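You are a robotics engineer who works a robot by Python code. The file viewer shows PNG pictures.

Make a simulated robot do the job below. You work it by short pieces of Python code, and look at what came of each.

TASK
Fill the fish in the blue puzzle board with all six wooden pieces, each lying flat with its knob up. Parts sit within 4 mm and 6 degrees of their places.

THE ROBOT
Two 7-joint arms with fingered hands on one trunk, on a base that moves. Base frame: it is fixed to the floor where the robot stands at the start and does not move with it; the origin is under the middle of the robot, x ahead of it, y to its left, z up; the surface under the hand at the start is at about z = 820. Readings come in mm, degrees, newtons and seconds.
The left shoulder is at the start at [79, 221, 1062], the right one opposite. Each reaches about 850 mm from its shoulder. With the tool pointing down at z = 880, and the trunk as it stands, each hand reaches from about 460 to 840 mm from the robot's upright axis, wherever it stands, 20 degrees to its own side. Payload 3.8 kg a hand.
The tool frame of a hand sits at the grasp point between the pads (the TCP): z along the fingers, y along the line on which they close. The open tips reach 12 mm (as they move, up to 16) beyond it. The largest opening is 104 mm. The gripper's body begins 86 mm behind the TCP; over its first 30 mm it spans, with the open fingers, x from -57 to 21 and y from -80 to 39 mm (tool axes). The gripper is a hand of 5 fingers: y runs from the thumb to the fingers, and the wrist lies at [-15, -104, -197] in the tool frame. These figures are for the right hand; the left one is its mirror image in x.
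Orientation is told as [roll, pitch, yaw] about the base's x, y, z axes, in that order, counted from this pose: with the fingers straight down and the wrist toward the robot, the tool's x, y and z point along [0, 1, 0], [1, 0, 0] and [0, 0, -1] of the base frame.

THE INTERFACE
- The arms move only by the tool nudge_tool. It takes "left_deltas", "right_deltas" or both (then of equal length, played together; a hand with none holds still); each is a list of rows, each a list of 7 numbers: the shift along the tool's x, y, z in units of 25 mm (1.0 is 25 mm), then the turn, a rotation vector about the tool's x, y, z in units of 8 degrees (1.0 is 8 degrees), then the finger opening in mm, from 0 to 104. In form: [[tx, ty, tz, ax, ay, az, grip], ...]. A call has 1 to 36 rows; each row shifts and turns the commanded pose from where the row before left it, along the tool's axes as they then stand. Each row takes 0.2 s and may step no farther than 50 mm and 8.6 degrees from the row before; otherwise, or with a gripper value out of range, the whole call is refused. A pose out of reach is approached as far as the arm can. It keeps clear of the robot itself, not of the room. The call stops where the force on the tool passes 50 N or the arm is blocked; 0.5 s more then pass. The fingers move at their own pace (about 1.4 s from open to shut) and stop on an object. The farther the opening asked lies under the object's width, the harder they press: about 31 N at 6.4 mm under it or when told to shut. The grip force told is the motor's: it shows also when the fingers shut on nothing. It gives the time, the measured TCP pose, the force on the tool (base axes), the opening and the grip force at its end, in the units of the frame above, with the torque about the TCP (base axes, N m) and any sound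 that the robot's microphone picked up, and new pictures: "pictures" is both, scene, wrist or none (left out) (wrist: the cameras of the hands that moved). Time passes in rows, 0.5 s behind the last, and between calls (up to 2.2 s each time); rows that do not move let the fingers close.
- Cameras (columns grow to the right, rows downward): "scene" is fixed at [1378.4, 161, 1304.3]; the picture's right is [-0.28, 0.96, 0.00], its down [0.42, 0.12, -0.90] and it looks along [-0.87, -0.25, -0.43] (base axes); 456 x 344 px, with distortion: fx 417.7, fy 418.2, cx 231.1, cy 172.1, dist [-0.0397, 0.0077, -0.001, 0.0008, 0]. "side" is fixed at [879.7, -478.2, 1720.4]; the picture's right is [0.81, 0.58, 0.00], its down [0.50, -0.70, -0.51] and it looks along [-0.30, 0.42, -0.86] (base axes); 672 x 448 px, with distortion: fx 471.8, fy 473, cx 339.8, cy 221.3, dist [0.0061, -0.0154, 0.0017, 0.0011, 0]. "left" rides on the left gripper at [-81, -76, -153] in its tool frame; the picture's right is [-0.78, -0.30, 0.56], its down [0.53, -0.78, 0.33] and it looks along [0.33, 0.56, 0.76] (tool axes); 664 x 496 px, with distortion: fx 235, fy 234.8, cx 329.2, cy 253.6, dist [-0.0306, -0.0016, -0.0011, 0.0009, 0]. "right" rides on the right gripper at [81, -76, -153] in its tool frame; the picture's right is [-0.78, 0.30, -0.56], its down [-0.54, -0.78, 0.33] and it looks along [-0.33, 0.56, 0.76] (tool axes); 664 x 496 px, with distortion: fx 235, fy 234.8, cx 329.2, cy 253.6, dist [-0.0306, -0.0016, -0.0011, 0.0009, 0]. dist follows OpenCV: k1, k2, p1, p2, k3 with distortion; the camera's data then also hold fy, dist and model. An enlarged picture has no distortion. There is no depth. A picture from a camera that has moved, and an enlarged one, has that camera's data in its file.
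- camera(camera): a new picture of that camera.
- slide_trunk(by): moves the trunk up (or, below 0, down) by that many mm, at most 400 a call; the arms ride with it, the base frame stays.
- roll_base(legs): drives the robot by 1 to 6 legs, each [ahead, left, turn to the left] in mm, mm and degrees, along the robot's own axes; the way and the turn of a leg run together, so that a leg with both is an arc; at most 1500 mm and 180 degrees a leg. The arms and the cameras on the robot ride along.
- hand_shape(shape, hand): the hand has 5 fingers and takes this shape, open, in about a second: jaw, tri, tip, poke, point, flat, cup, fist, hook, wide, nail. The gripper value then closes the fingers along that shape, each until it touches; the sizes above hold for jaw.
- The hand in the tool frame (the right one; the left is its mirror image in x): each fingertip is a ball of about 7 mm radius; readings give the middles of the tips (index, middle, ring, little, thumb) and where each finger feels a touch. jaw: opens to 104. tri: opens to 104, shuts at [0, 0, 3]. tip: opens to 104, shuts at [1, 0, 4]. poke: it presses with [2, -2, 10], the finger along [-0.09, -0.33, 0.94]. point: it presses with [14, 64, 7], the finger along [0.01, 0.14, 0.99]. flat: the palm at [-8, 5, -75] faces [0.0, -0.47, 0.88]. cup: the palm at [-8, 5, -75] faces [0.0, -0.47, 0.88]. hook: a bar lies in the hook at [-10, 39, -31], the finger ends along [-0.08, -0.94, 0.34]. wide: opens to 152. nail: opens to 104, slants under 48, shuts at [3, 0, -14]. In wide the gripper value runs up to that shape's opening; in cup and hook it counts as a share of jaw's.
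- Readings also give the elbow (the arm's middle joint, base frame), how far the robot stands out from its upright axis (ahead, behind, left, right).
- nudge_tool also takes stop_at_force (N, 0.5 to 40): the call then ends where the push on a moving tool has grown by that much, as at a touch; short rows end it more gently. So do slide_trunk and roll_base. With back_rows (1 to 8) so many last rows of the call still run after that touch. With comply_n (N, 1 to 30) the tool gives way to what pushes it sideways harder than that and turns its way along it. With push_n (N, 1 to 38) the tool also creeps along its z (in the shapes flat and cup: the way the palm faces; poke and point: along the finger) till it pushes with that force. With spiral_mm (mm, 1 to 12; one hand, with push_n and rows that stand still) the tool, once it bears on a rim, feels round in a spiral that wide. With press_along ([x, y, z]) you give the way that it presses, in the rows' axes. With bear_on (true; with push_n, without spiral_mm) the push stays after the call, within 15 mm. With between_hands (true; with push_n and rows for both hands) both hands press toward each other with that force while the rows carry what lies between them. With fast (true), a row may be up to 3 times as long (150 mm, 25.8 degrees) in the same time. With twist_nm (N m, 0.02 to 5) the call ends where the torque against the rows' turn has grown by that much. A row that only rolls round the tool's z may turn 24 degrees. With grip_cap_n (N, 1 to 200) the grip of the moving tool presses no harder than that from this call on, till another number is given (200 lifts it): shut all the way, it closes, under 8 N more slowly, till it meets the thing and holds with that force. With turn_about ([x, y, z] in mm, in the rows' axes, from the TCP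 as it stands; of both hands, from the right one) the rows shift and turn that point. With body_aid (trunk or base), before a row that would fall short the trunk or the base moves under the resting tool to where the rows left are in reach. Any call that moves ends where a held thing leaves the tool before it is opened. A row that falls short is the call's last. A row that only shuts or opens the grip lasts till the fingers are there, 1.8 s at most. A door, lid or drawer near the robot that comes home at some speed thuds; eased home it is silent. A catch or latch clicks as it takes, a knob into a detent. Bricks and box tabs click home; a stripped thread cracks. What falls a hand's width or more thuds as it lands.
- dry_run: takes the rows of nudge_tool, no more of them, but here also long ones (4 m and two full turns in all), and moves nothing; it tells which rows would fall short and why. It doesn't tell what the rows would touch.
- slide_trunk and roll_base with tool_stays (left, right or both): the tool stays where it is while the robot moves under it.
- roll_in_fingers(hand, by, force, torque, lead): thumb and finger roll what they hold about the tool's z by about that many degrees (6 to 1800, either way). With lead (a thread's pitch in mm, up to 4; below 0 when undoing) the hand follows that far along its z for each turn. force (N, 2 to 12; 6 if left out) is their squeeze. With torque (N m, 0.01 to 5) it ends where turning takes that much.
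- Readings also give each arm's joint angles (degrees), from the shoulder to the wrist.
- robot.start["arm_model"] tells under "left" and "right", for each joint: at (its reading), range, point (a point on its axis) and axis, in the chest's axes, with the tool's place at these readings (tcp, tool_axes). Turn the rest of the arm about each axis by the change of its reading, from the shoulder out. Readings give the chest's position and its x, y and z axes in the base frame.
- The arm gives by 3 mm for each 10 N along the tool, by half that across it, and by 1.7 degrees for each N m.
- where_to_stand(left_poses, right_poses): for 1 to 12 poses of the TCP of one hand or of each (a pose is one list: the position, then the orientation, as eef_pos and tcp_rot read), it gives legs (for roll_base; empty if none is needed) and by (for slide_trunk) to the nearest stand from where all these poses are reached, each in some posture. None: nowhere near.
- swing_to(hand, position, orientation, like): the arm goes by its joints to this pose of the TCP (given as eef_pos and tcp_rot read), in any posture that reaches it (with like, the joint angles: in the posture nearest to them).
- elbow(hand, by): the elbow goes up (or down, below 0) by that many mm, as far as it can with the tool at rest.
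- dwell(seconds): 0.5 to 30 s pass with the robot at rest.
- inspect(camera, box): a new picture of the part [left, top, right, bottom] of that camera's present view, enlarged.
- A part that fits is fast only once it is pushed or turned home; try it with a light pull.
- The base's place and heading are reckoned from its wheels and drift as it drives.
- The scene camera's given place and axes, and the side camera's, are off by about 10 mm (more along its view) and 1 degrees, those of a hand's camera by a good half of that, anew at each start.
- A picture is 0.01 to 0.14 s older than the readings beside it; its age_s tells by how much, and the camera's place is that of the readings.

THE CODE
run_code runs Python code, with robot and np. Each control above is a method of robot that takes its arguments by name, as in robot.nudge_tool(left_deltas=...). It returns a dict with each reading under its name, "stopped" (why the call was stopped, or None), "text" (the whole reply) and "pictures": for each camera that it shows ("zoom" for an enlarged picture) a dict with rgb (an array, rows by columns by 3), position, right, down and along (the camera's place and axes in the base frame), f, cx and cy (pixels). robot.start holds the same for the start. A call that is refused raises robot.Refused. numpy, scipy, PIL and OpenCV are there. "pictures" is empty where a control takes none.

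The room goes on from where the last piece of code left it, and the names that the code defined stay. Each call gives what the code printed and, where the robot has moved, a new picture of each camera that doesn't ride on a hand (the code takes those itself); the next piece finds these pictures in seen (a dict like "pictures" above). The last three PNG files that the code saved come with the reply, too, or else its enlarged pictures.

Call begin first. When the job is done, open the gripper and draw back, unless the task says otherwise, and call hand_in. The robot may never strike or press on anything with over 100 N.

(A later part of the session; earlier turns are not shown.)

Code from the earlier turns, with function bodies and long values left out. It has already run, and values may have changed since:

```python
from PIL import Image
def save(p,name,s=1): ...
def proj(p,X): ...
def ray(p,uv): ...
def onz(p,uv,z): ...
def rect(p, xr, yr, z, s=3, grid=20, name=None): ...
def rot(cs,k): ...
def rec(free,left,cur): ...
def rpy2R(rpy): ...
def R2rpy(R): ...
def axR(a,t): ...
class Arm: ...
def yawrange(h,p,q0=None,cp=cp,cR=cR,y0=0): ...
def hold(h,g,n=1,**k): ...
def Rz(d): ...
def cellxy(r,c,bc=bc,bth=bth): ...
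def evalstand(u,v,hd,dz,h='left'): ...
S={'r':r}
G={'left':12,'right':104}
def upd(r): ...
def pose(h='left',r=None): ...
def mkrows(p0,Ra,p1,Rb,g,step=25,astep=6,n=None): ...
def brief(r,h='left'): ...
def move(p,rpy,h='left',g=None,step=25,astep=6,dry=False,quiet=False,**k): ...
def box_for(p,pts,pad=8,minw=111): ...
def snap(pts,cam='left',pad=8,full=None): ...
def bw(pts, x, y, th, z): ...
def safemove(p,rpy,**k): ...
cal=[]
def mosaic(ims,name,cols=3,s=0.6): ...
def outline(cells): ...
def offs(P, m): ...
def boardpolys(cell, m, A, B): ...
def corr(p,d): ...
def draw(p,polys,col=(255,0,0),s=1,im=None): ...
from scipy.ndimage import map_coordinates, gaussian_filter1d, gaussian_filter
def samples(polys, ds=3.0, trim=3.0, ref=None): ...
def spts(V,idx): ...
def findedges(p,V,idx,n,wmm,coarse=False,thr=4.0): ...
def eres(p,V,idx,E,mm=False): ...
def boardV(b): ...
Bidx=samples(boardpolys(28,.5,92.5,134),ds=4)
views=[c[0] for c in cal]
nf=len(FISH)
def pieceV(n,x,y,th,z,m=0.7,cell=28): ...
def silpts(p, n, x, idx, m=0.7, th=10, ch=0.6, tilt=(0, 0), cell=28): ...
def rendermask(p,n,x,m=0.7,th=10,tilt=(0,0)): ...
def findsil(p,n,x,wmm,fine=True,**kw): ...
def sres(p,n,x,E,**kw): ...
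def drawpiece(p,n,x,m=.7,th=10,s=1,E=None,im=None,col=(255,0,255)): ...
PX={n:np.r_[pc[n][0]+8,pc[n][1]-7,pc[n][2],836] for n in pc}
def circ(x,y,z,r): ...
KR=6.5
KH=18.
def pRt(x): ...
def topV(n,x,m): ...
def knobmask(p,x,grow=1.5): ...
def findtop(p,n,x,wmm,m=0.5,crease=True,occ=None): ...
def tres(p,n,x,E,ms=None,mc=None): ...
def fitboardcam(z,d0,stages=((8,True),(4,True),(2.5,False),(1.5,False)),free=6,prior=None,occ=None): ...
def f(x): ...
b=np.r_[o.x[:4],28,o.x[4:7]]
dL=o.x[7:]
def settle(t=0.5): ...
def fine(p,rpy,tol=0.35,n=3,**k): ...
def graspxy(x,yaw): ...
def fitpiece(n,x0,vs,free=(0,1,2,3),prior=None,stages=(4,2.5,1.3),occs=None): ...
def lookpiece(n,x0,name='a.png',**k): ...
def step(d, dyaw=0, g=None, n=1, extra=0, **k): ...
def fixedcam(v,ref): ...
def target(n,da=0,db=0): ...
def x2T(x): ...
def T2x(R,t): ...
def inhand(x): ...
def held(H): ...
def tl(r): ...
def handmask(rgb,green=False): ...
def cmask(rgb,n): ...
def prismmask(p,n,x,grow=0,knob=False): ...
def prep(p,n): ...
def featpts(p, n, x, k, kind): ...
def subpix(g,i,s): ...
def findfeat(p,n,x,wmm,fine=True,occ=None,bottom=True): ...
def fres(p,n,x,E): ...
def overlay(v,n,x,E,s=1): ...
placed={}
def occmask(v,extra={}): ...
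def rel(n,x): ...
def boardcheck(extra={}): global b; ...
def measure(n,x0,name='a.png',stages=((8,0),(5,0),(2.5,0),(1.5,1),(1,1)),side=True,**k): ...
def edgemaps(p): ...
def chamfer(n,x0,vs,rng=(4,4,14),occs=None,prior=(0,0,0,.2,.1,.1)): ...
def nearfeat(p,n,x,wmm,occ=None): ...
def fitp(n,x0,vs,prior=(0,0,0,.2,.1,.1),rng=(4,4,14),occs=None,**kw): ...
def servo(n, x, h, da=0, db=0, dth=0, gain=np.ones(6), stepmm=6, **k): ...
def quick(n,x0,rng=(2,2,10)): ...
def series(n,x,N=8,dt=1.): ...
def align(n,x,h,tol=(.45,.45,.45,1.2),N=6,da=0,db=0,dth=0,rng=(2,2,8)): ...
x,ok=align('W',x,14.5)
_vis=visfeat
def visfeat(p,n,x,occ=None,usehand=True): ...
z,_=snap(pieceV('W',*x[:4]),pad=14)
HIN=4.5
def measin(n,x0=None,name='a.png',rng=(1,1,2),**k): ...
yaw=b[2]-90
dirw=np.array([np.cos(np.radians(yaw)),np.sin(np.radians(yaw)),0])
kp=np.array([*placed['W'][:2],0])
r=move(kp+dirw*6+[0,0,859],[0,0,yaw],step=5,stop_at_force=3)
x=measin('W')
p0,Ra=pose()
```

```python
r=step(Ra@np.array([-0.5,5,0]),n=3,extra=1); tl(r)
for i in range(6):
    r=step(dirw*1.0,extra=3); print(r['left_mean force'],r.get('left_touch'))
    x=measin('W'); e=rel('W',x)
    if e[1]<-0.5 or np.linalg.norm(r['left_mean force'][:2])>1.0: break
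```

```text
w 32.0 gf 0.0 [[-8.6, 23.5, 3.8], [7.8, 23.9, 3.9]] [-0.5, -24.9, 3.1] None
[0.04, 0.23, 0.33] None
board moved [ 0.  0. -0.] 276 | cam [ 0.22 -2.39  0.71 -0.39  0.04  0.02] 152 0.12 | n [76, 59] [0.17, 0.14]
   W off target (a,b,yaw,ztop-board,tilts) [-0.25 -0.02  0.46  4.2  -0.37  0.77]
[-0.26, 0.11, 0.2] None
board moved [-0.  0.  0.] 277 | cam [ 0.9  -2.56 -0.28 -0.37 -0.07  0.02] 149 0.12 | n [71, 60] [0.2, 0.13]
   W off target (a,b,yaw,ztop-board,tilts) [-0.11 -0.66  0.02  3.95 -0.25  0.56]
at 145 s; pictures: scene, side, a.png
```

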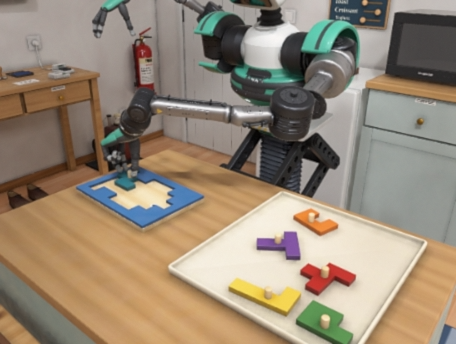

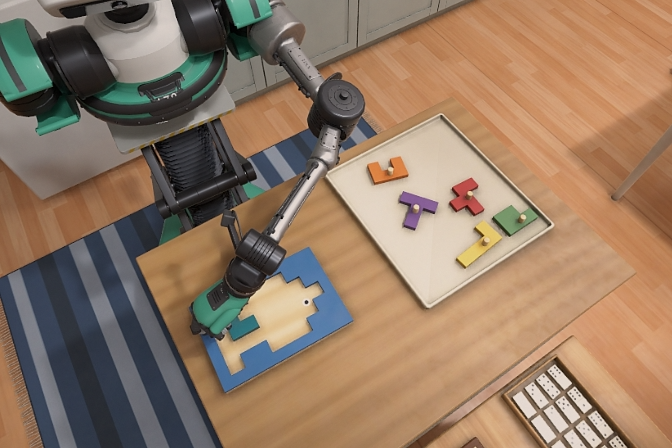

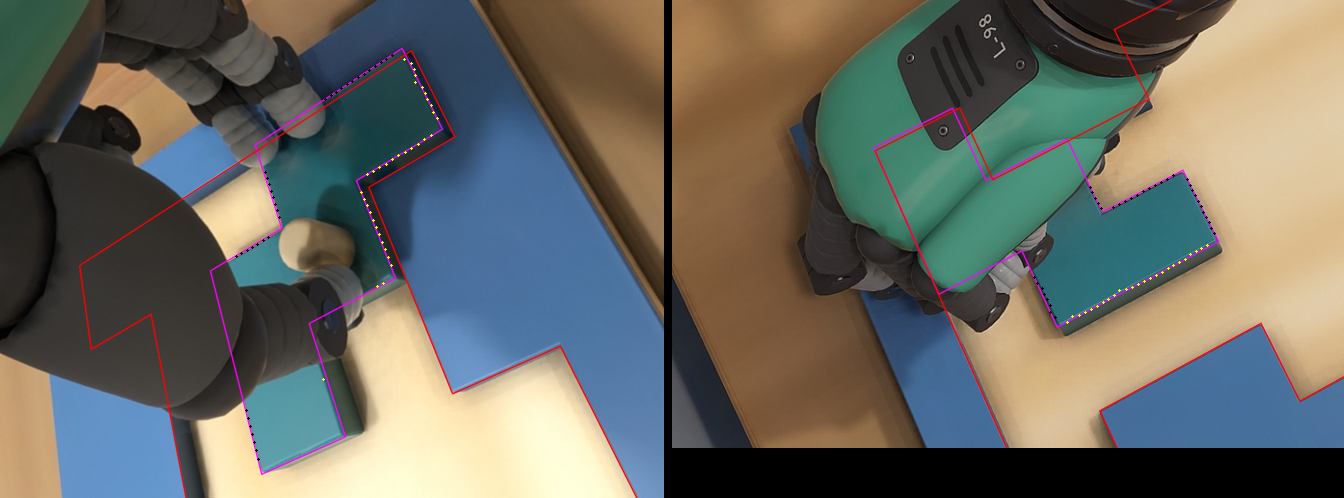

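```python
r=step(-dirw*6,n=2); r=step([0,0,50],n=4); brief(r)
def pathrows(ws,step=25,astep=6):
    p0,Ra=pose(); rows=[]
    for p,y in ws:
        p=np.array(p,float); Rb=rpy2R([0,0,y]); rows+=mkrows(p0,Ra,p,Rb,G['left'],step,astep); p0,Ra=p,Rb
    return rows
def drypath(ws):
    t=robot.dry_run(left_deltas=pathrows(ws,1000,170))['text']; return t.split('\n')[0]
def plan(n,y0,dy):
    t=target(n); k=PX[n]; ycur=S['r']['left_tcp_rot'][2]
    m=(k[:2]+t[:2])/2; p0=pose()[0]
    return drypath([([*((p0[:2]+k[:2])/2),910],(ycur+y0)/2),([*k[:2],910],y0),([*k[:2],849],y0),([*k[:2],910],y0),([*m,910],y0+dy/2),([*t[:2],910],y0+dy),([*t[:2],856],y0+dy)])
for y0 in(-170,-155,-140,-125): print(y0,plan('T',y0,141.3))
```

```text
t 147.5 left [520.8, -366.9, 910.0] [0.0, 0.1, -115.3] F [0.6, 1.0, -0.5] w 31.9 gf 0.1 q [86.9, 16.3, -72.7, 74.9, 95.1, -68.9, -36.3]  
-170 every row is in reach
-155 every row is in reach
-140 every row is in reach
-125 every row is in reach
at 148 s; pictures: scene, side
```

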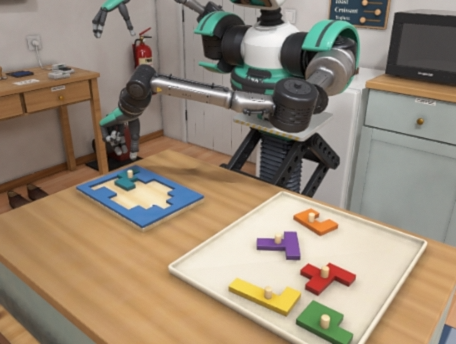

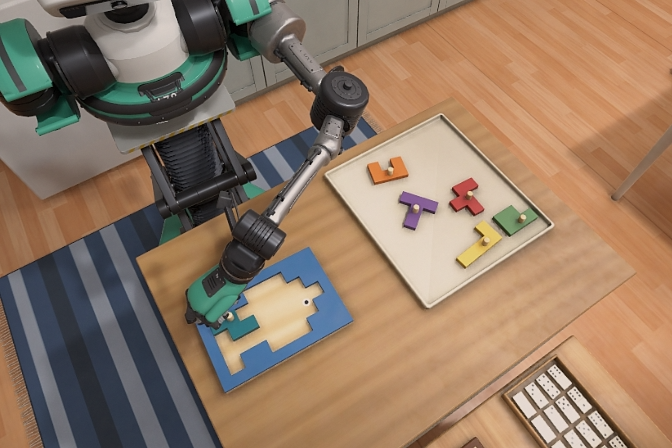

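```python
def traylook(n,x0,rng=(2,2,2)):
    f=robot.camera(camera='left')['pictures']['left']
    zn,_=snap(pieceV(n,*x0[:4]),pad=14,full=f); v=corr(fixedcam(zn,f),dL)
    S['nobottom']=True
    try: x,Es,er=fitp(n,np.r_[x0[:3],836.3,0,0],[v],rng=rng,prior=(0,0,0,.5,2,2))
    finally: S['nobottom']=False
    im=overlay(v,n,x,Es[0],s=1.3); im=draw(v,[circ(x[0],x[1],x[3]+KH,KR)],s=1.3,im=im,col=(0,0,255)); Image.fromarray(im).save('a.png')
    p0,Ra=pose(); kt=Ra.T@(x[[0,1,3]]-p0); print(n,x.round(2),len(Es[0]),er,'knob base in tool',kt.round(2)); return x,kt
KT=np.array([0.2,0.8,13.5])
def approach(n,yaw,via=()):
    G['left']=34; g=graspxy(PX[n],yaw)
    for p_,y_ in via:
        if safemove(p_,[0,0,y_]) is None: return
    if safemove([*g,910],[0,0,yaw]) is None: return
    move([*g,878],[0,0,yaw],step=12); settle()
    x,kt=traylook(n,PX[n]); Ra=pose()[1]
    r=step(Ra@np.r_[(kt-KT)[:2],0],extra=1)
    r=step([0,0,-(kt[2]-KT[2])+1],n=8,stop_at_force=4); brief(r); settle()
    x,kt=traylook(n,x); return x,kt
x,kt=approach('T',-160,via=[([620,-150,915],-135)])
```

```text
t 150.0 left [620.4, -145.7, 914.0] [-0.1, -0.1, -135.0] F [0.1, 0.0, -0.3] w 32.0 gf 0.0 q [83.6, 42.7, -65.8, 77.6, 111.4, -90.5, -74.5]  
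   elbow [505.2, 171.9, 1057.9]
t 152.3 left [691.9, 48.6, 910.3] [0.0, -0.1, -160.1] F [0.1, -0.4, 0.4] w 32.0 gf 0.1 q [90.2, 51.2, -73.9, 56.7, 111.2, -115.6, -121.6]  
   elbow [501.7, 211.8, 1087.2]
t 153.3 left [694.8, 56.7, 876.9] [-0.2, -0.1, -159.9] F [-0.5, -0.1, -1.6] w 32.0 gf 0.0 q [87.1, 50.6, -74.1, 54.6, 109.5, -113.3, -124.9]  
T [693.92  54.13  12.78 837.67   0.14   0.02] 76 [0.07] knob base in tool [ 2.12  1.58 39.53]
t 156.5 left [694.5, 53.0, 851.7] [-0.1, 0.0, -159.9] F [0.5, -0.1, -0.5] w 32.0 gf 0.0 q [84.6, 49.6, -74.0, 53.3, 108.5, -111.1, -126.6]  
T [694.88  53.38  12.85 838.87   0.01   0.01] 40 [0.04] knob base in tool [-0.36 -0.65 13.03]
at 157 s; pictures: scene, side, a.png
```

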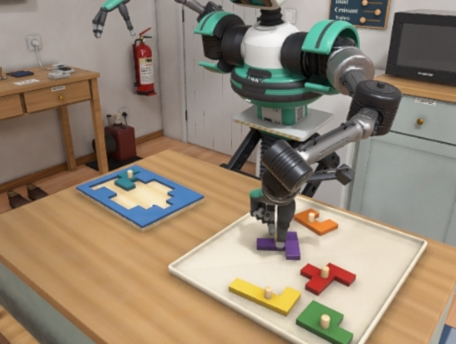

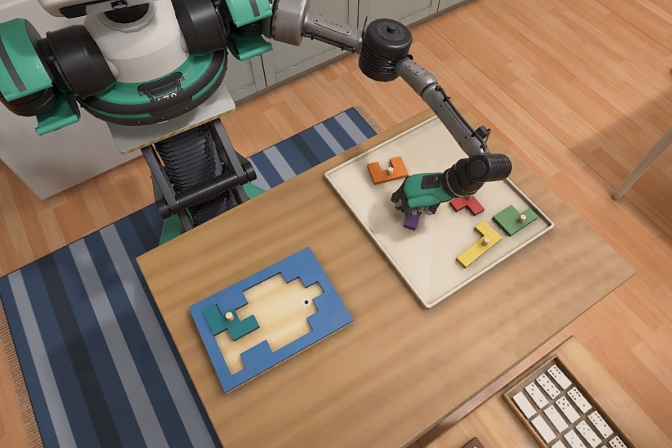

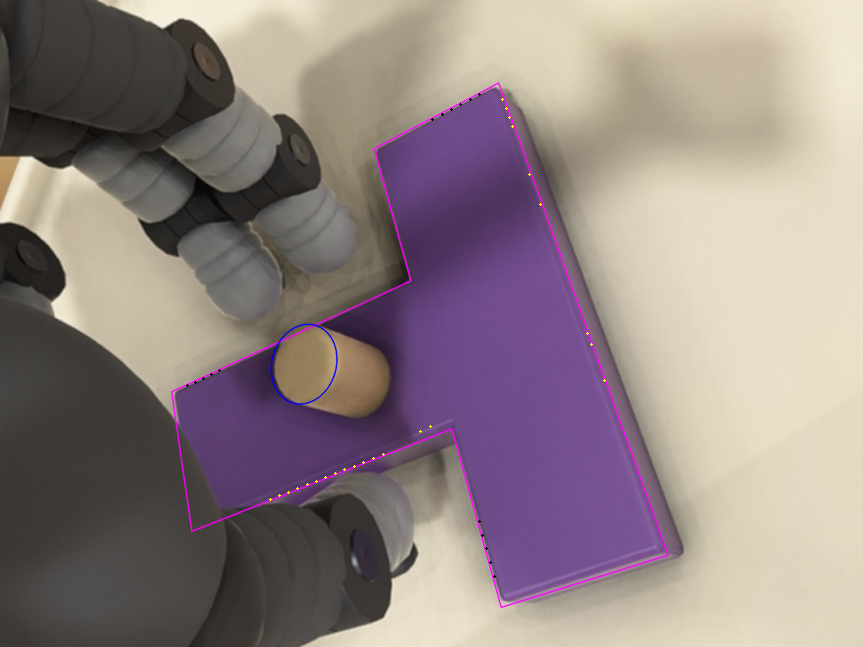

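```python
def grasp(n,x,cap=15):
    r=step([0,0,0],g=18,extra=1)
    r=step([0,0,0],g=0,extra=8,grip_cap_n=cap); tl(r)
    r=settle(2); tl(r)
    x,kt=traylook(n,x); H=inhand(x)
    r=step([0,0,12],n=4); tl(r)
    r=step([0,0,48],n=4); brief(r); tl(r)
    return H
r=step([0,0,-1],extra=1)
H=grasp('T',x)
x=series('T',held(H),5); H=inhand(x)
Image.fromarray(overlay(*S['qv'],s=1.3)).save('a.png')
```

```text
w 3.5 gf 15.1 [[-8.8, 10.1, 4.1], [10.3, 3.2, 1.5]] [-0.6, -7.8, 2.1] [[-6.1, 8.8, 3.9], [5.7, 3.8, 2.0], None, None, [0.4, -4.0, 2.3]]
  w 3.7 gf 14.4 [[-8.8, 10.1, 4.1], [8.7, 3.1, 3.0]] [-0.6, -7.8, 2.1] [[-6.4, 7.6, 4.5], [5.1, 4.5, 3.3], None, None, [0.7, -2.0, 2.5]]
T [691.42  53.06   7.32 838.39   0.    -0.01] 39 [0.08] knob base in tool [-1.28  2.56 13.82]
  w 3.7 gf 15.0 [[-9.8, 9.9, 4.3], [8.5, 4.7, 2.8]] [0.9, -7.7, 1.6] [[-5.3, 7.8, 3.9], [4.9, 4.0, 3.4], None, None, [0.4, -2.3, 1.8]]
t 166.2 left [693.6, 52.4, 911.8] [-0.1, 0.0, -159.9] F [-0.1, -0.1, 0.4] w 3.1 gf 14.7 q [91.2, 51.2, -74.7, 55.9, 111.4, -116.0, -122.0]  
  w 3.1 gf 14.7 [[-9.8, 9.9, 4.3], [8.5, 4.7, 2.8]] [0.9, -8.8, 1.4] [[-7.0, 7.4, 3.5], [5.1, 3.7, 4.0], None, None, [-0.5, -2.3, 1.9]]
167.2 w 3.0 gf 14.7 inhand [ -1.5   1.3 160.   13.    1.6   1.5] [-9.8, 9.9, 4.3] [8.5, 4.7, 2.8] [0.9, -8.8, 1.4]
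168.2 w 3.0 gf 14.7 inhand [ -1.5   2.  164.8  13.5   1.7   2.9] [-8.7, 11.3, 3.9] [8.5, 4.7, 2.8] [0.0, -6.8, 1.6]
169.2 w 3.0 gf 15.1 inhand [ -1.5   2.1 165.8  13.7   1.3   3.2] [-9.6, 12.7, 4.0] [8.5, 4.7, 2.8] [0.0, -6.8, 1.6]
170.2 w 3.0 gf 15.5 inhand [ -1.5   2.  165.7  13.8   1.1   3.2] [-9.6, 12.7, 4.0] [8.5, 4.7, 2.8] [0.0, -6.8, 1.6]
171.2 w 3.0 gf 14.9 inhand [ -1.5   2.  165.3  13.7   1.    3.1] [-9.6, 12.7, 4.0] [8.5, 4.7, 2.8] [0.0, -6.8, 1.6]
at 171 s; pictures: scene, side, a.png
```

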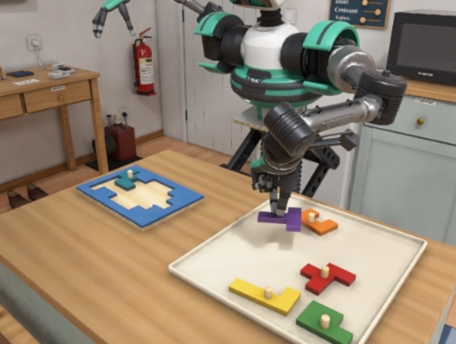

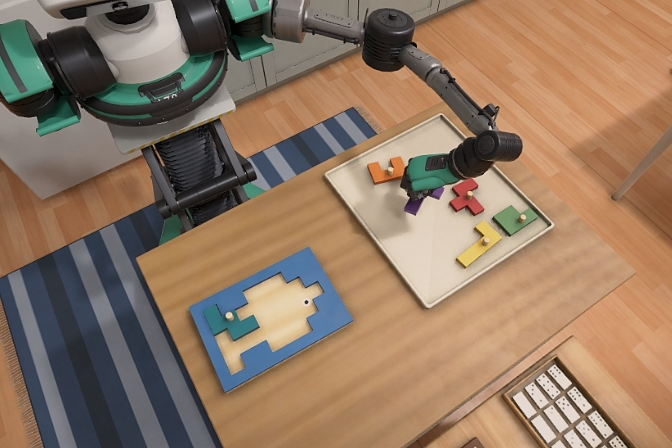

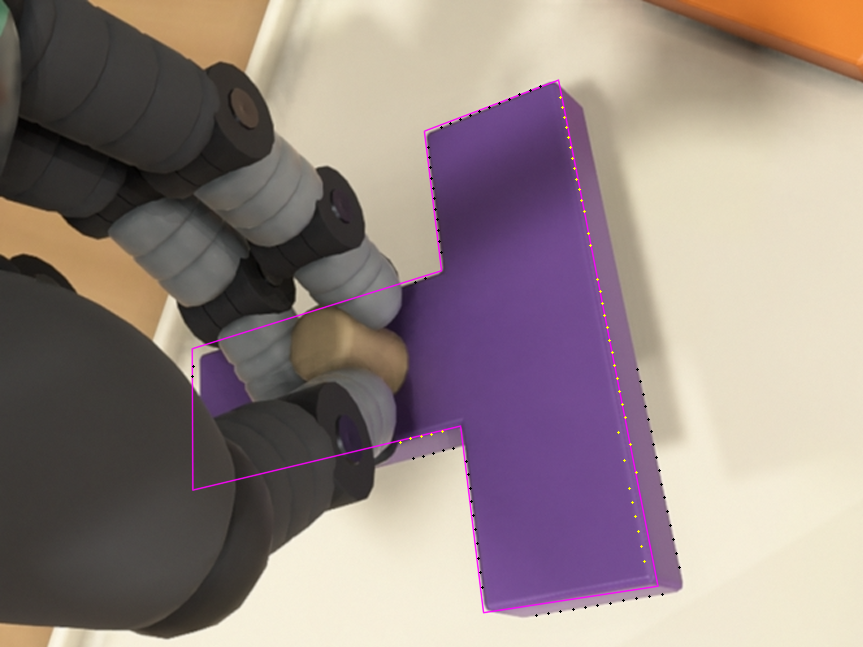

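```python
def carry(n,H,dy,h=28,zt=912):
    x=held(H); t=target(n); y0=S['r']['left_tcp_rot'][2]; p0=pose()[0]
    dy=dy+(t[2]-x[2]-dy+180)%360-180; print('turn',dy)
    for fr in(.5,1):
        r=safemove([*(p0[:2]+(t[:2]-p0[:2])*fr),zt],[0,0,y0+dy*fr],step=20,astep=4)
        if r is None or r['stopped']: return None
        tl(r)
    r=step([0,0,b[3]+h-held(H)[3]],n=4,extra=4); brief(r); tl(r)
    return measure(n,held(H),rng=(3,3,14),prior=(0,0,0,.1,.05,.05))
x=carry('T',H,141)
```

```text
turn 148.99731135370007
t 175.5 left [635.6, -166.2, 912.9] [-0.1, 0.2, -85.5] F [-0.5, 0.0, -0.7] w 2.9 gf 14.9 q [90.5, 55.2, -79.1, 97.7, 97.2, -58.7, -20.8]  
   elbow [490.0, 230.5, 1086.9]
  w 2.9 gf 14.9 [[-9.6, 12.7, 4.0], [8.5, 4.7, 2.8]] [0.0, -6.8, 1.6] [[-6.3, 9.0, 4.0], [4.5, 5.2, 3.9], None, None, [0.4, -2.7, 2.8]]
t 179.9 left [573.9, -386.2, 912.0] [0.0, -0.2, -10.9] F [1.0, 0.5, -0.1] w 3.6 gf 15.2 q [97.7, 4.4, -88.5, 75.6, 49.9, -88.3, 86.6]  
   elbow [485.8, -19.3, 1100.8]
  w 3.6 gf 15.2 [[-10.0, 10.1, 3.7], [9.5, 4.8, 3.3]] [1.3, -8.5, 1.5] [[-6.9, 7.3, 3.3], [3.0, 3.9, 4.3], None, None, [0.5, -3.0, 2.1]]
t 182.0 left [572.4, -386.6, 881.1] [0.2, -0.3, -11.0] F [0.0, 0.1, 0.3] w 3.1 gf 10.3 q [94.7, 4.4, -90.1, 75.4, 47.3, -86.2, 88.1]  
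  w 3.1 gf 10.3 [[-8.4, 10.8, 4.3], [9.0, 4.4, 3.2]] [-1.4, -8.3, 1.6] [[-6.4, 7.5, 4.5], [4.2, 3.4, 3.8], None, None, [-1.0, -3.8, 3.3]]
board moved [-0.   -0.04  0.01] 320 | cam [-1.27  0.42  0.16 -0.17  0.01  0.04] 229 0.09 | n [96, 102] [0.19, 0.13]
   T off target (a,b,yaw,ztop-board,tilts) [ 1.35 -2.4  -1.8  26.63 -0.21  1.57]
at 182 s; pictures: scene, side, a.png
```

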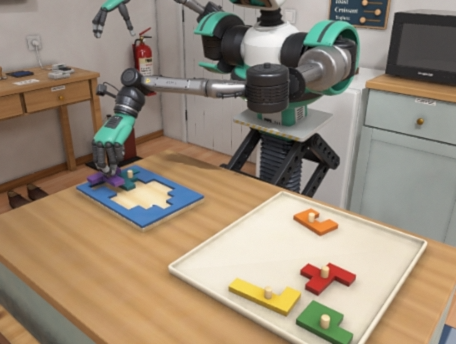

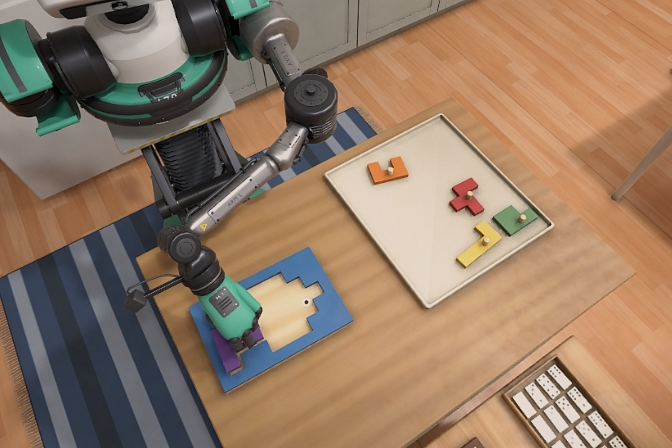

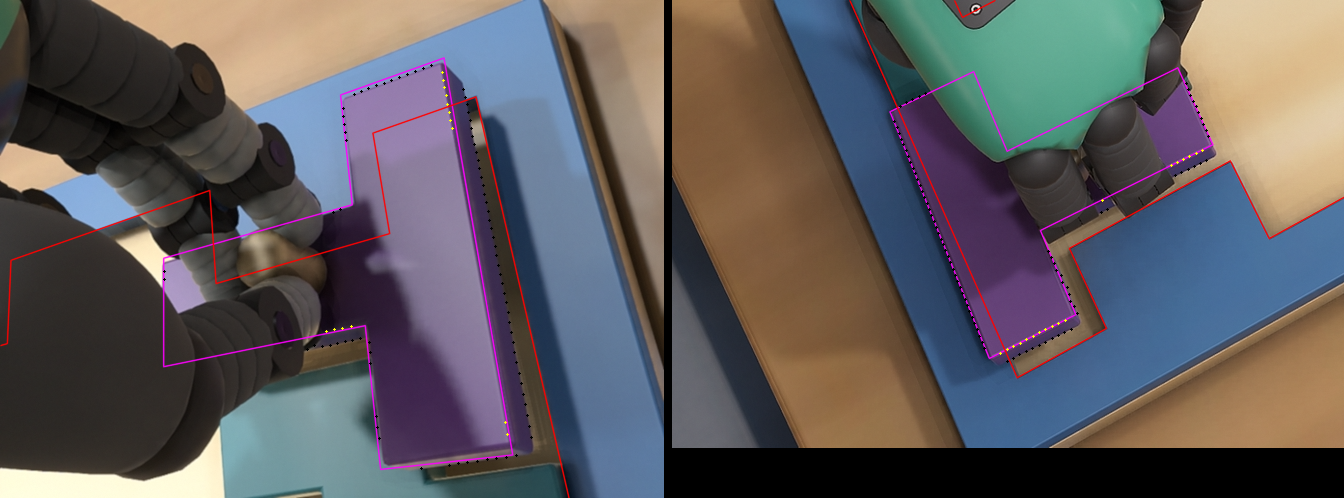

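```python
def insert(n,x,f=3):
    h=x[3]-b[3]; z0=pose()[0][2]
    r=step([0,0,-(h-4.2)],n=10,extra=2,stop_at_force=f); brief(r); tl(r)
    x0=x.copy(); x0[3]-=z0-pose()[0][2]
    S['nobottom']=True
    try: x=measure(n,x0,rng=(1,1,4),prior=(0,0,0,.3,.15,.15))
    finally: S['nobottom']=False
    return x
x,ok=align('T',x,18.5,da=.1,db=-.4,tol=(.35,.35,.4,1.2)); print(ok)
if ok: x=insert('T',x)
```

```text
t 182.9 left [573.3, -386.1, 871.9] [0.6, -1.4, -9.2] F [0.1, -0.1, 0.0] w 3.1 gf 10.6 q [94.1, 3.5, -91.0, 74.9, 45.8, -87.2, 90.4]  
board moved [ 0.01 -0.01  0.01] 313 | cam [ 0.02  0.38 -0.44 -0.17  0.02  0.02] 225 0.07 | n [108, 102] [0.05, 0.07]
   T off target (a,b,yaw,ztop-board,tilts) [ 0.79 -0.75  3.31 18.98  2.97  2.53]
t 184.1 left [572.0, -383.2, 872.4] [-1.8, -4.7, -12.2] F [0.5, 1.4, 0.4] w 3.0 gf 10.6 q [94.3, 6.9, -92.9, 80.8, 43.0, -83.9, 92.7]  
board moved [-0.02 -0.   -0.01] 319 | cam [-0.73  0.6  -0.53 -0.13  0.05 -0.03] 224 0.12 | n [110, 115] [0.06, 0.09]
   T off target (a,b,yaw,ztop-board,tilts) [ 0.13 -0.59 -0.17 18.87 -0.17 -0.13]
True
t 185.8 left [572.4, -383.1, 871.9] [-1.7, -4.6, -12.2] F [0.5, -0.1, -0.5] w 4.7 gf 14.9 q [94.1, 6.9, -92.7, 80.7, 42.8, -84.0, 92.6] STOP: stopped in row 6 (left hand): the force on the tool changed by as much as was asked; the commanded pose now lies on the row's line, as far along as the tool got
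   >> stopped in row 6 (left hand): the force on the tool changed by as much as was asked; the commanded pose now lies on the row's line, as far along as the tool got
  w 4.7 gf 14.9 [[-8.2, 11.4, 4.1], [9.5, 3.7, 2.2]] [-0.2, -7.9, 1.8] [[-5.9, 8.2, 3.7], [5.1, 3.9, 3.6], None, None, [0.0, -3.0, 3.1]]
board moved [ 0.01 -0.    0.  ] 315 | cam [-0.94 -0.29  0.52 -0.02 -0.09 -0.09] 214 0.15 | n [61, 85] [0.16, 0.09]
   T off target (a,b,yaw,ztop-board,tilts) [-0.01 -0.32  0.51 18.75 -0.85  1.64]
at 186 s; pictures: scene, side, a.png
```

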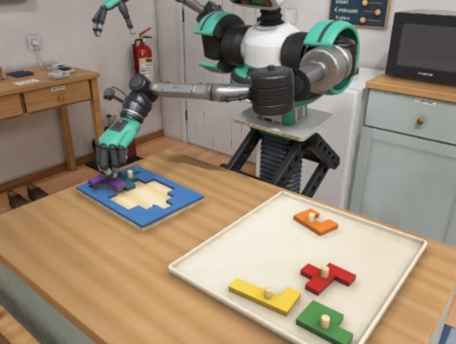

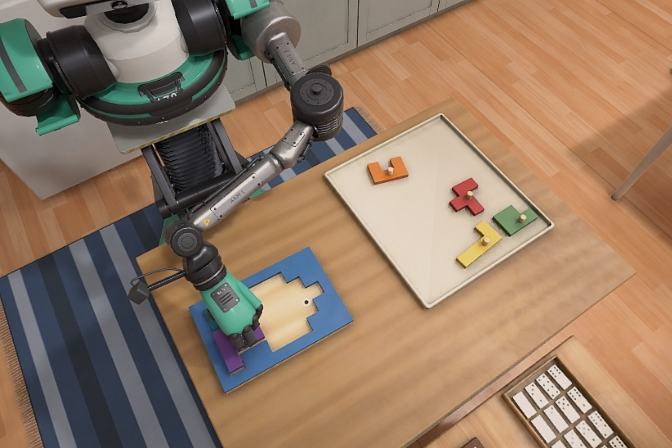

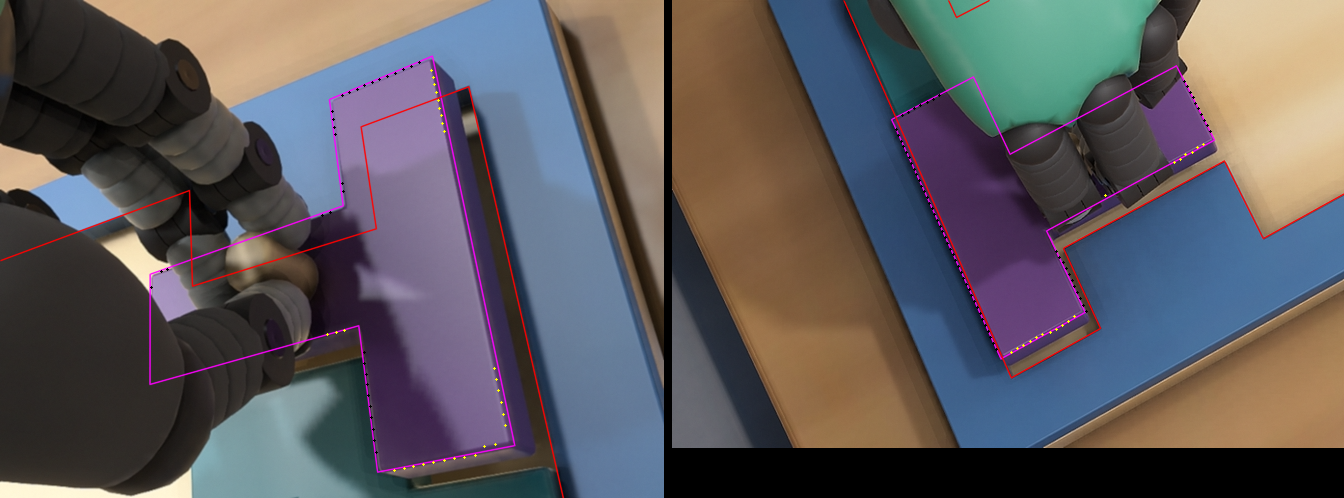

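```python
ims=[]
for v in (views[2],views[5]):
    q=corr(v,dL); prep(q,'B'); d,E,e=fitboardcam(q,np.zeros(6),stages=((2.5,False),(1.5,False)),prior=np.array([.6,.6,.6,4,4,4])); q=corr(q,d)
    V=boardV(b)[:nf]; X,T=spts(boardV(b),Bidx); N=np.cross(T,[0,0,1.]); sel=(Bidx[:,0]<nf)&((((q['position']-X)*N).sum(1)/(q['position']-X)[:,2])>0.45)
    zz=np.arange(-3,14,.25); prof=[]
    for P in X[sel]:
        u=proj(q,P-zz[:,None]*[0,0,1])
        if u.min()<2 or u[:,0].max()>660 or u[:,1].max()>492: continue
        prof.append(map_coordinates(q['rgb'][...,0].astype(float),[u[:,1],u[:,0]],order=1))
    pr=np.median(prof,0); print(len(prof)); print([(float(a),int(c)) for a,c in zip(zz[::2],pr[::2])])
z,_=snap(pieceV('T',*x[:4]),cam='scene',pad=4); save(z,'b.png',2)
r=settle(.6); print(r['left_mean force'])
```

```text
56
[(-3.0, 131), (-2.5, 131), (-2.0, 129), (-1.5, 124), (-1.0, 113), (-0.5, 97), (0.0, 76), (0.5, 58), (1.0, 49), (1.5, 44), (2.0, 42), (2.5, 42), (3.0, 42), (3.5, 41), (4.0, 42), (4.5, 42), (5.0, 42), (5.5, 43), (6.0, 47), (6.5, 54), (7.0, 62), (7.5, 73), (8.0, 84), (8.5, 91), (9.0, 97), (9.5, 102), (10.0, 106), (10.5, 110), (11.0, 116), (11.5, 123), (12.0, 132), (12.5, 144), (13.0, 156), (13.5, 168)]
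97
[(-3.0, 91), (-2.5, 93), (-2.0, 95), (-1.5, 96), (-1.0, 96), (-0.5, 91), (0.0, 80), (0.5, 68), (1.0, 59), (1.5, 55), (2.0, 52), (2.5, 53), (3.0, 54), (3.5, 55), (4.0, 54), (4.5, 51), (5.0, 54), (5.5, 58), (6.0, 67), (6.5, 75), (7.0, 89), (7.5, 99), (8.0, 110), (8.5, 121), (9.0, 127), (9.5, 135), (10.0, 144), (10.5, 158), (11.0, 166), (11.5, 183), (12.0, 195), (12.5, 205), (13.0, 219), (13.5, 222)]
[-0.23, 0.31, -0.16]
at 186 s; pictures: scene, side, b.png
```

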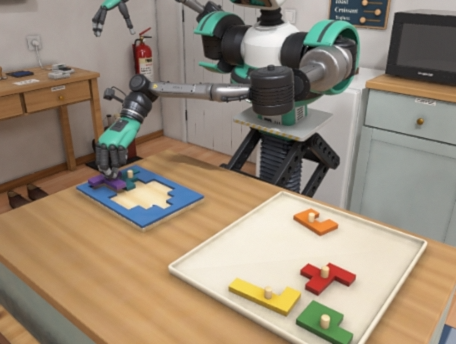

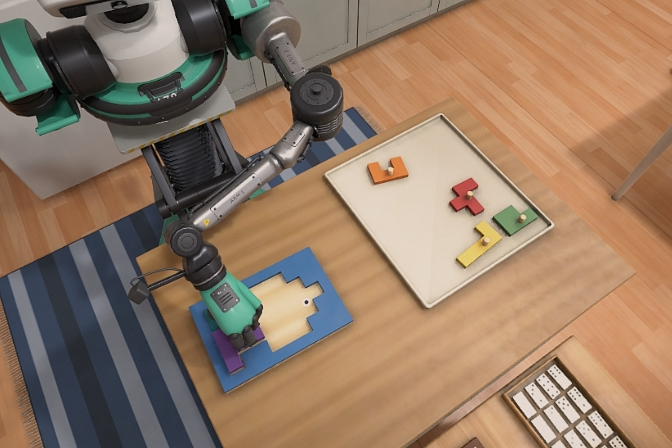

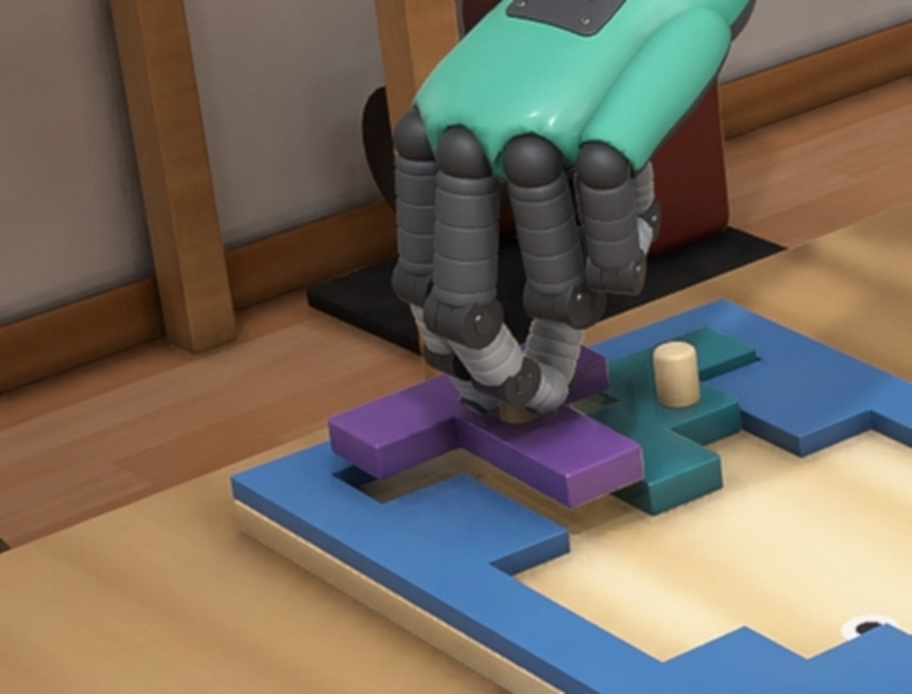

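```python
HIN=4.0
def sink(n,x,da=0,db=0,dth=0,dz=2.2,N=10):
    for i in range(N):
        e=rel(n,x); 
        if e[3]<5.2: return x,True
        h=max(e[3]-dz,4.0); g=np.array([.6,.6,.7,1,0,0])
        if np.hypot(*e[4:])>1.0: g[4:]=.6
        xt=servo(n,x,h,da,db,dth,gain=g); r=S['r']; print('      F',r['left_mean force'],'T',r['left_ft_torque'])
        S['nobottom']=h<14
        try: x=measure(n,xt,rng=(1,1,4),prior=(0,0,0,.2,.1,.1))
        finally: S['nobottom']=False
        if r['left_mean force'][2]>1.2 or r['stopped']: return x,False
    return x,False
x=measure('T',x,rng=(1,1,4))
x,ok=align('T',x,17.5,da=.25,db=-.45,tol=(.35,.35,.4,1.2)); print(ok)
if ok: x,ok=sink('T',x,.25,-.45); print(ok)
```

```text
board moved [-0.01  0.   -0.  ] 317 | cam [-0.94 -0.36  0.51 -0.05 -0.06 -0.09] 218 0.13 | n [115, 111] [0.05, 0.07]
   T off target (a,b,yaw,ztop-board,tilts) [-0.02 -0.41  0.35 18.85 -0.77  1.6 ]
t 187.2 left [570.2, -384.0, 871.0] [-0.9, -6.4, -12.8] F [0.5, 0.0, -0.5] w 4.6 gf 14.6 q [94.2, 6.5, -93.7, 81.2, 41.2, -84.4, 93.0]  
board moved [ 0.01 -0.    0.01] 304 | cam [-0.28  0.61 -0.42 -0.16  0.07 -0.06] 223 0.15 | n [126, 119] [0.04, 0.07]
   T off target (a,b,yaw,ztop-board,tilts) [ 0.16 -0.56 -0.61 17.26 -1.68  0.36]
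t 188.1 left [570.4, -382.2, 870.8] [0.7, -5.9, -12.4] F [-0.4, -0.3, -0.2] w 4.6 gf 15.2 q [94.5, 5.2, -93.8, 79.7, 41.9, -85.7, 92.1]  
board moved [ 0.    0.01 -0.  ] 306 | cam [-1.02  0.47 -1.4  -0.09 -0.06 -0.04] 224 0.15 | n [120, 115] [0.05, 0.09]
   T off target (a,b,yaw,ztop-board,tilts) [-0.75 -0.28 -0.13 17.66 -0.16  0.21]
t 189.0 left [571.8, -384.7, 870.8] [0.8, -6.0, -12.0] F [0.3, -0.9, -0.6] w 4.6 gf 14.6 q [94.4, 4.8, -93.7, 78.9, 41.9, -85.8, 92.1]  
board moved [-0.  0. -0.] 308 | cam [-0.57  0.24 -0.75 -0.1   0.05 -0.03] 223 0.13 | n [119, 116] [0.05, 0.09]
   T off target (a,b,yaw,ztop-board,tilts) [ 0.91 -0.89  0.35 17.51 -0.13  0.23]
t 190.1 left [571.6, -383.2, 870.3] [0.8, -6.0, -12.4] F [-1.5, 0.3, -0.9] w 3.0 gf 15.0 q [94.3, 5.2, -93.7, 79.4, 41.8, -85.6, 91.8]  
board moved [ 0.   -0.01  0.01] 306 | cam [ 0.18  0.52 -0.49 -0.21  0.01  0.04] 214 0.12 | n [54, 78] [0.33, 0.31]
   T off target (a,b,yaw,ztop-board,tilts) [ 0.88  1.42 -9.52 17.72 -3.08  3.67]
t 191.8 left [569.0, -386.3, 870.9] [4.9, -9.0, -3.3] F [-0.5, -0.4, 0.0] w 2.1 gf 15.3 q [94.2, -2.8, -94.9, 70.9, 40.7, -94.3, 96.4]  
board moved [ 0.    0.02 -0.  ] 302 | cam [-1.    0.19  0.38 -0.11  0.04 -0.08] 218 0.09 | n [102, 130] [0.08, 0.15]
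   T off target (a,b,yaw,ztop-board,tilts) [-1.3  -2.09 -5.49 16.48  0.51  0.98]
t 193.3 left [570.1, -384.5, 871.3] [4.2, -10.0, 2.0] F [0.3, -0.4, -1.0] w 2.2 gf 15.3 q [93.6, -5.0, -94.5, 67.7, 40.1, -97.2, 99.7]  
board moved [ 0.02 -0.    0.01] 305 | cam [-0.32 -0.32  1.14 -0.08 -0.04  0.04] 213 0.07 | n [124, 132] [0.23, 0.11]
   T off target (a,b,yaw,ztop-board,tilts) [ 0.5  -0.26  6.12 17.56  3.37 -4.09]
False
at 193 s; pictures: scene, side, a.png
```

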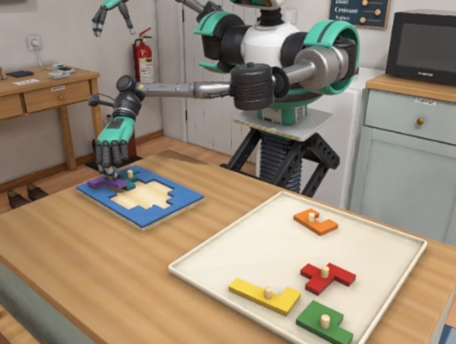

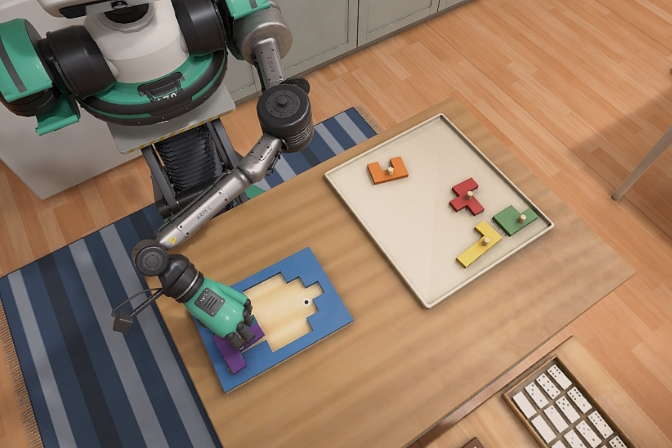

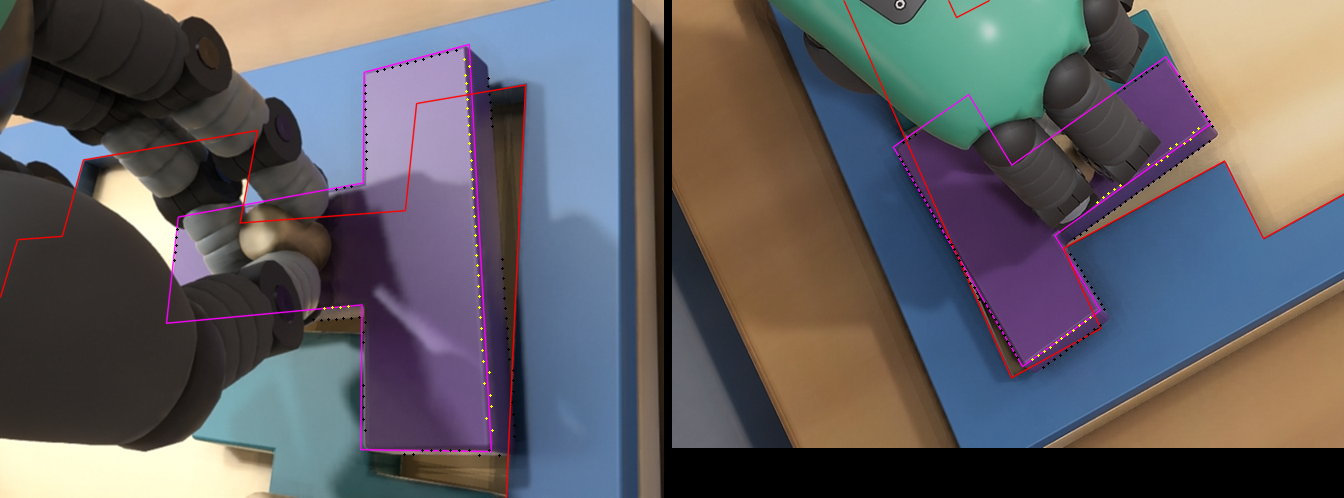

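```python
r=step([0,0,12],n=3,extra=2); x[3]+=12
x=measure('T',x,rng=(2,2,12),prior=(0,0,0,.1,.05,.05))
xt=servo('T',x,28,da=-28,db=84+7); x=measure('T',xt,rng=(2,2,12),prior=(0,0,0,.1,.05,.05))
xt=servo('T',x,6,da=-28,db=84+7,stop_at_force=4); tl(S['r'])
x=measure('T',xt,rng=(2,2,12),prior=(0,0,0,.1,.05,.05))
```

```text
board moved [-0.02  0.   -0.01] 308 | cam [-0.18  0.12 -0.27 -0.08 -0.01 -0.01] 209 0.06 | n [112, 129] [0.15, 0.08]
   T off target (a,b,yaw,ztop-board,tilts) [ 1.29 -0.68 11.48 30.42  4.31 -3.85]
t 198.5 left [586.0, -290.3, 880.7] [0.1, -5.8, -8.6] F [0.0, 0.9, -0.3] w 3.2 gf 12.3 q [94.1, 23.2, -91.9, 100.3, 40.9, -91.0, 95.7]  
board moved [-0.03  0.01 -0.02] 326 | cam [ 0.64  0.41 -0.49 -0.01  0.04 -0.02] 295 0.09 | n [109, 141] [0.15, 0.06]
   T off target (a,b,yaw,ztop-board,tilts) [-27.59  91.09  -0.85  27.01  -0.45  -1.68]
t 199.9 left [585.0, -289.8, 859.6] [0.1, -4.5, -8.1] F [-0.2, -0.6, 0.1] w 3.1 gf 12.3 q [92.0, 22.8, -92.4, 98.8, 40.2, -89.8, 96.1]  
  w 3.1 gf 12.3 [[-9.2, 10.5, 4.1], [8.4, 5.2, 2.6]] [-0.5, -8.0, 1.8] [[-5.9, 7.7, 4.9], [4.9, 4.6, 4.4], None, None, [-1.2, -3.0, 3.3]]
board moved [0.   0.01 0.  ] 324 | cam [-0.3   1.24 -0.74  0.    0.   -0.1 ] 282 0.09 | n [118, 130] [0.22, 0.06]
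   T off target (a,b,yaw,ztop-board,tilts) [-28.33  91.9   -0.33   6.     1.48  -0.16]
at 200 s; pictures: scene, side, a.png
```

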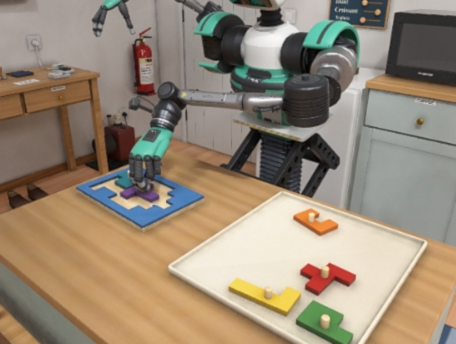

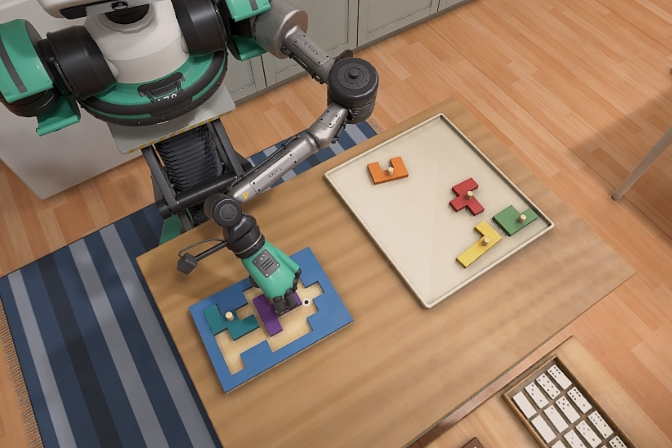

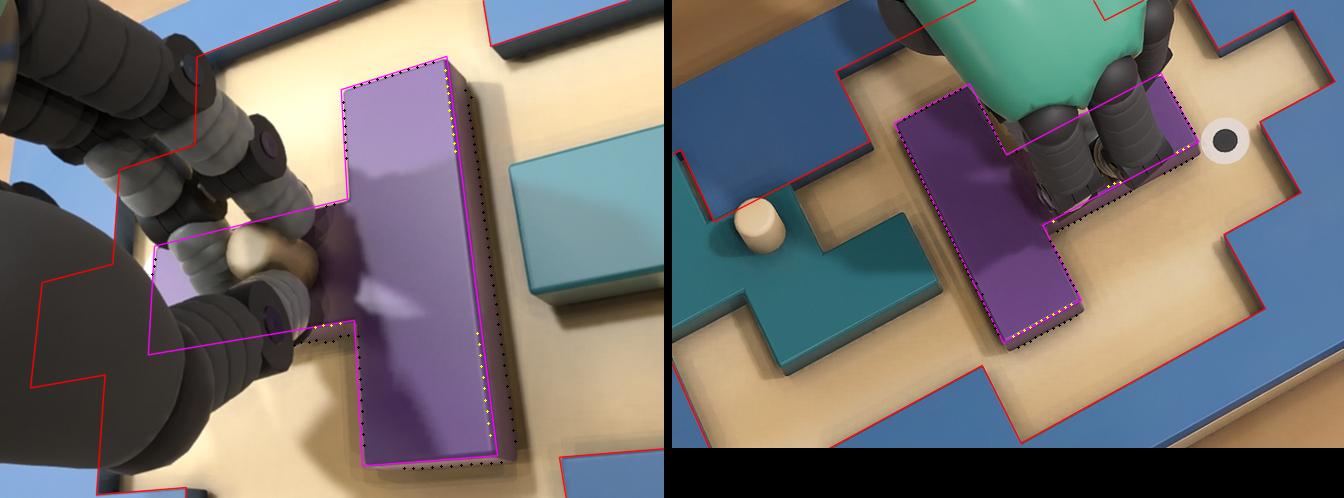

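```python
r=step([0,0,-1.7],extra=1); r=step([0,0,0],g=24,extra=2)
r=step([0,0,50],n=5)
r=upd(robot.hand_shape(shape='tip',hand='left')); r=step([0,0,0],g=30,extra=4); tl(r)
x0=x.copy(); x0[3:]=[b[3]+4,0,0]
r=move([x0[0],x0[1],885],[0,0,-20]); x=measure('T',x0,rng=(2,2,6),prior=(0,0,0,.1,.3,.3))
def knobtool(x):
    # knob base in the tool frame, by the hand camera's own (board-corrected) place
    v=S['vs'][0]; Rc=np.c_[v['right'],v['down'],v['along']]
    return CAMT[0]@(Rc.T@(x[[0,1,3]]-v['position']))+CAMT[1]
vv=corr(cal[1][1],dL); p0_,Ra_=cal[1][1]['tcp']
CAMT=(Ra_.T@np.c_[vv['right'],vv['down'],vv['along']],Ra_.T@(vv['position']-p0_)); print(CAMT[1])
KT=np.array([0.,0.,13.5])
kt=knobtool(x); print(kt); Ra=pose()[1]
r=step(Ra@np.r_[(kt-KT)[:2],0],extra=1); r=step([0,0,-(kt[2]-KT[2])],n=8,extra=2,stop_at_force=4); brief(r); tl(r)
x=measure('T',x,rng=(1,1,2),prior=(0,0,0,.3,.3,.3)); print(knobtool(x))
```

```text
w 31.5 gf 0.0 [[0.3, 21.5, 4.3], [9.8, -4.8, -47.0]] [-0.1, -24.1, 2.5] None
t 207.8 left [587.6, -289.0, 885.6] [0.2, 0.1, -19.8] F [0.6, -1.0, 0.0] w 31.5 gf 0.1 q [93.6, 26.9, -88.6, 99.4, 47.4, -82.9, 81.2]  
board moved [ 0.   -0.01 -0.  ] 327 | cam [ 0.64 -0.69 -0.73  0.03 -0.2  -0.05] 292 0.09 | n [147, 130] [0.13, 0.08]
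   T off target (a,b,yaw,ztop-board,tilts) [-29.24  90.36  -0.79   3.68  -0.04  -0.05]
[ -83.74880701  -72.76868201 -152.34579185]
[-4.35596132 -0.99874136 41.93826711]
t 210.7 left [585.5, -293.6, 856.8] [0.1, 0.0, -19.8] F [-0.5, 0.6, -0.1] w 31.5 gf 0.0 q [91.5, 25.8, -91.0, 98.1, 44.8, -80.5, 83.3]  
  w 31.5 gf 0.0 [[0.3, 21.5, 4.3], [9.8, -4.8, -47.0]] [-0.1, -24.1, 2.5] None
board moved [-0.  0.  0.] 323 | cam [ 0.11 -1.08  0.21 -0.02 -0.16  0.03] 282 0.07 | n [111, 94] [0.23, 0.1]
   T off target (a,b,yaw,ztop-board,tilts) [-29.23  90.33  -0.75   3.72  -0.21   0.03]
[ 0.69968202  0.25917715 12.70521302]
at 211 s; pictures: scene, side, a.png
```

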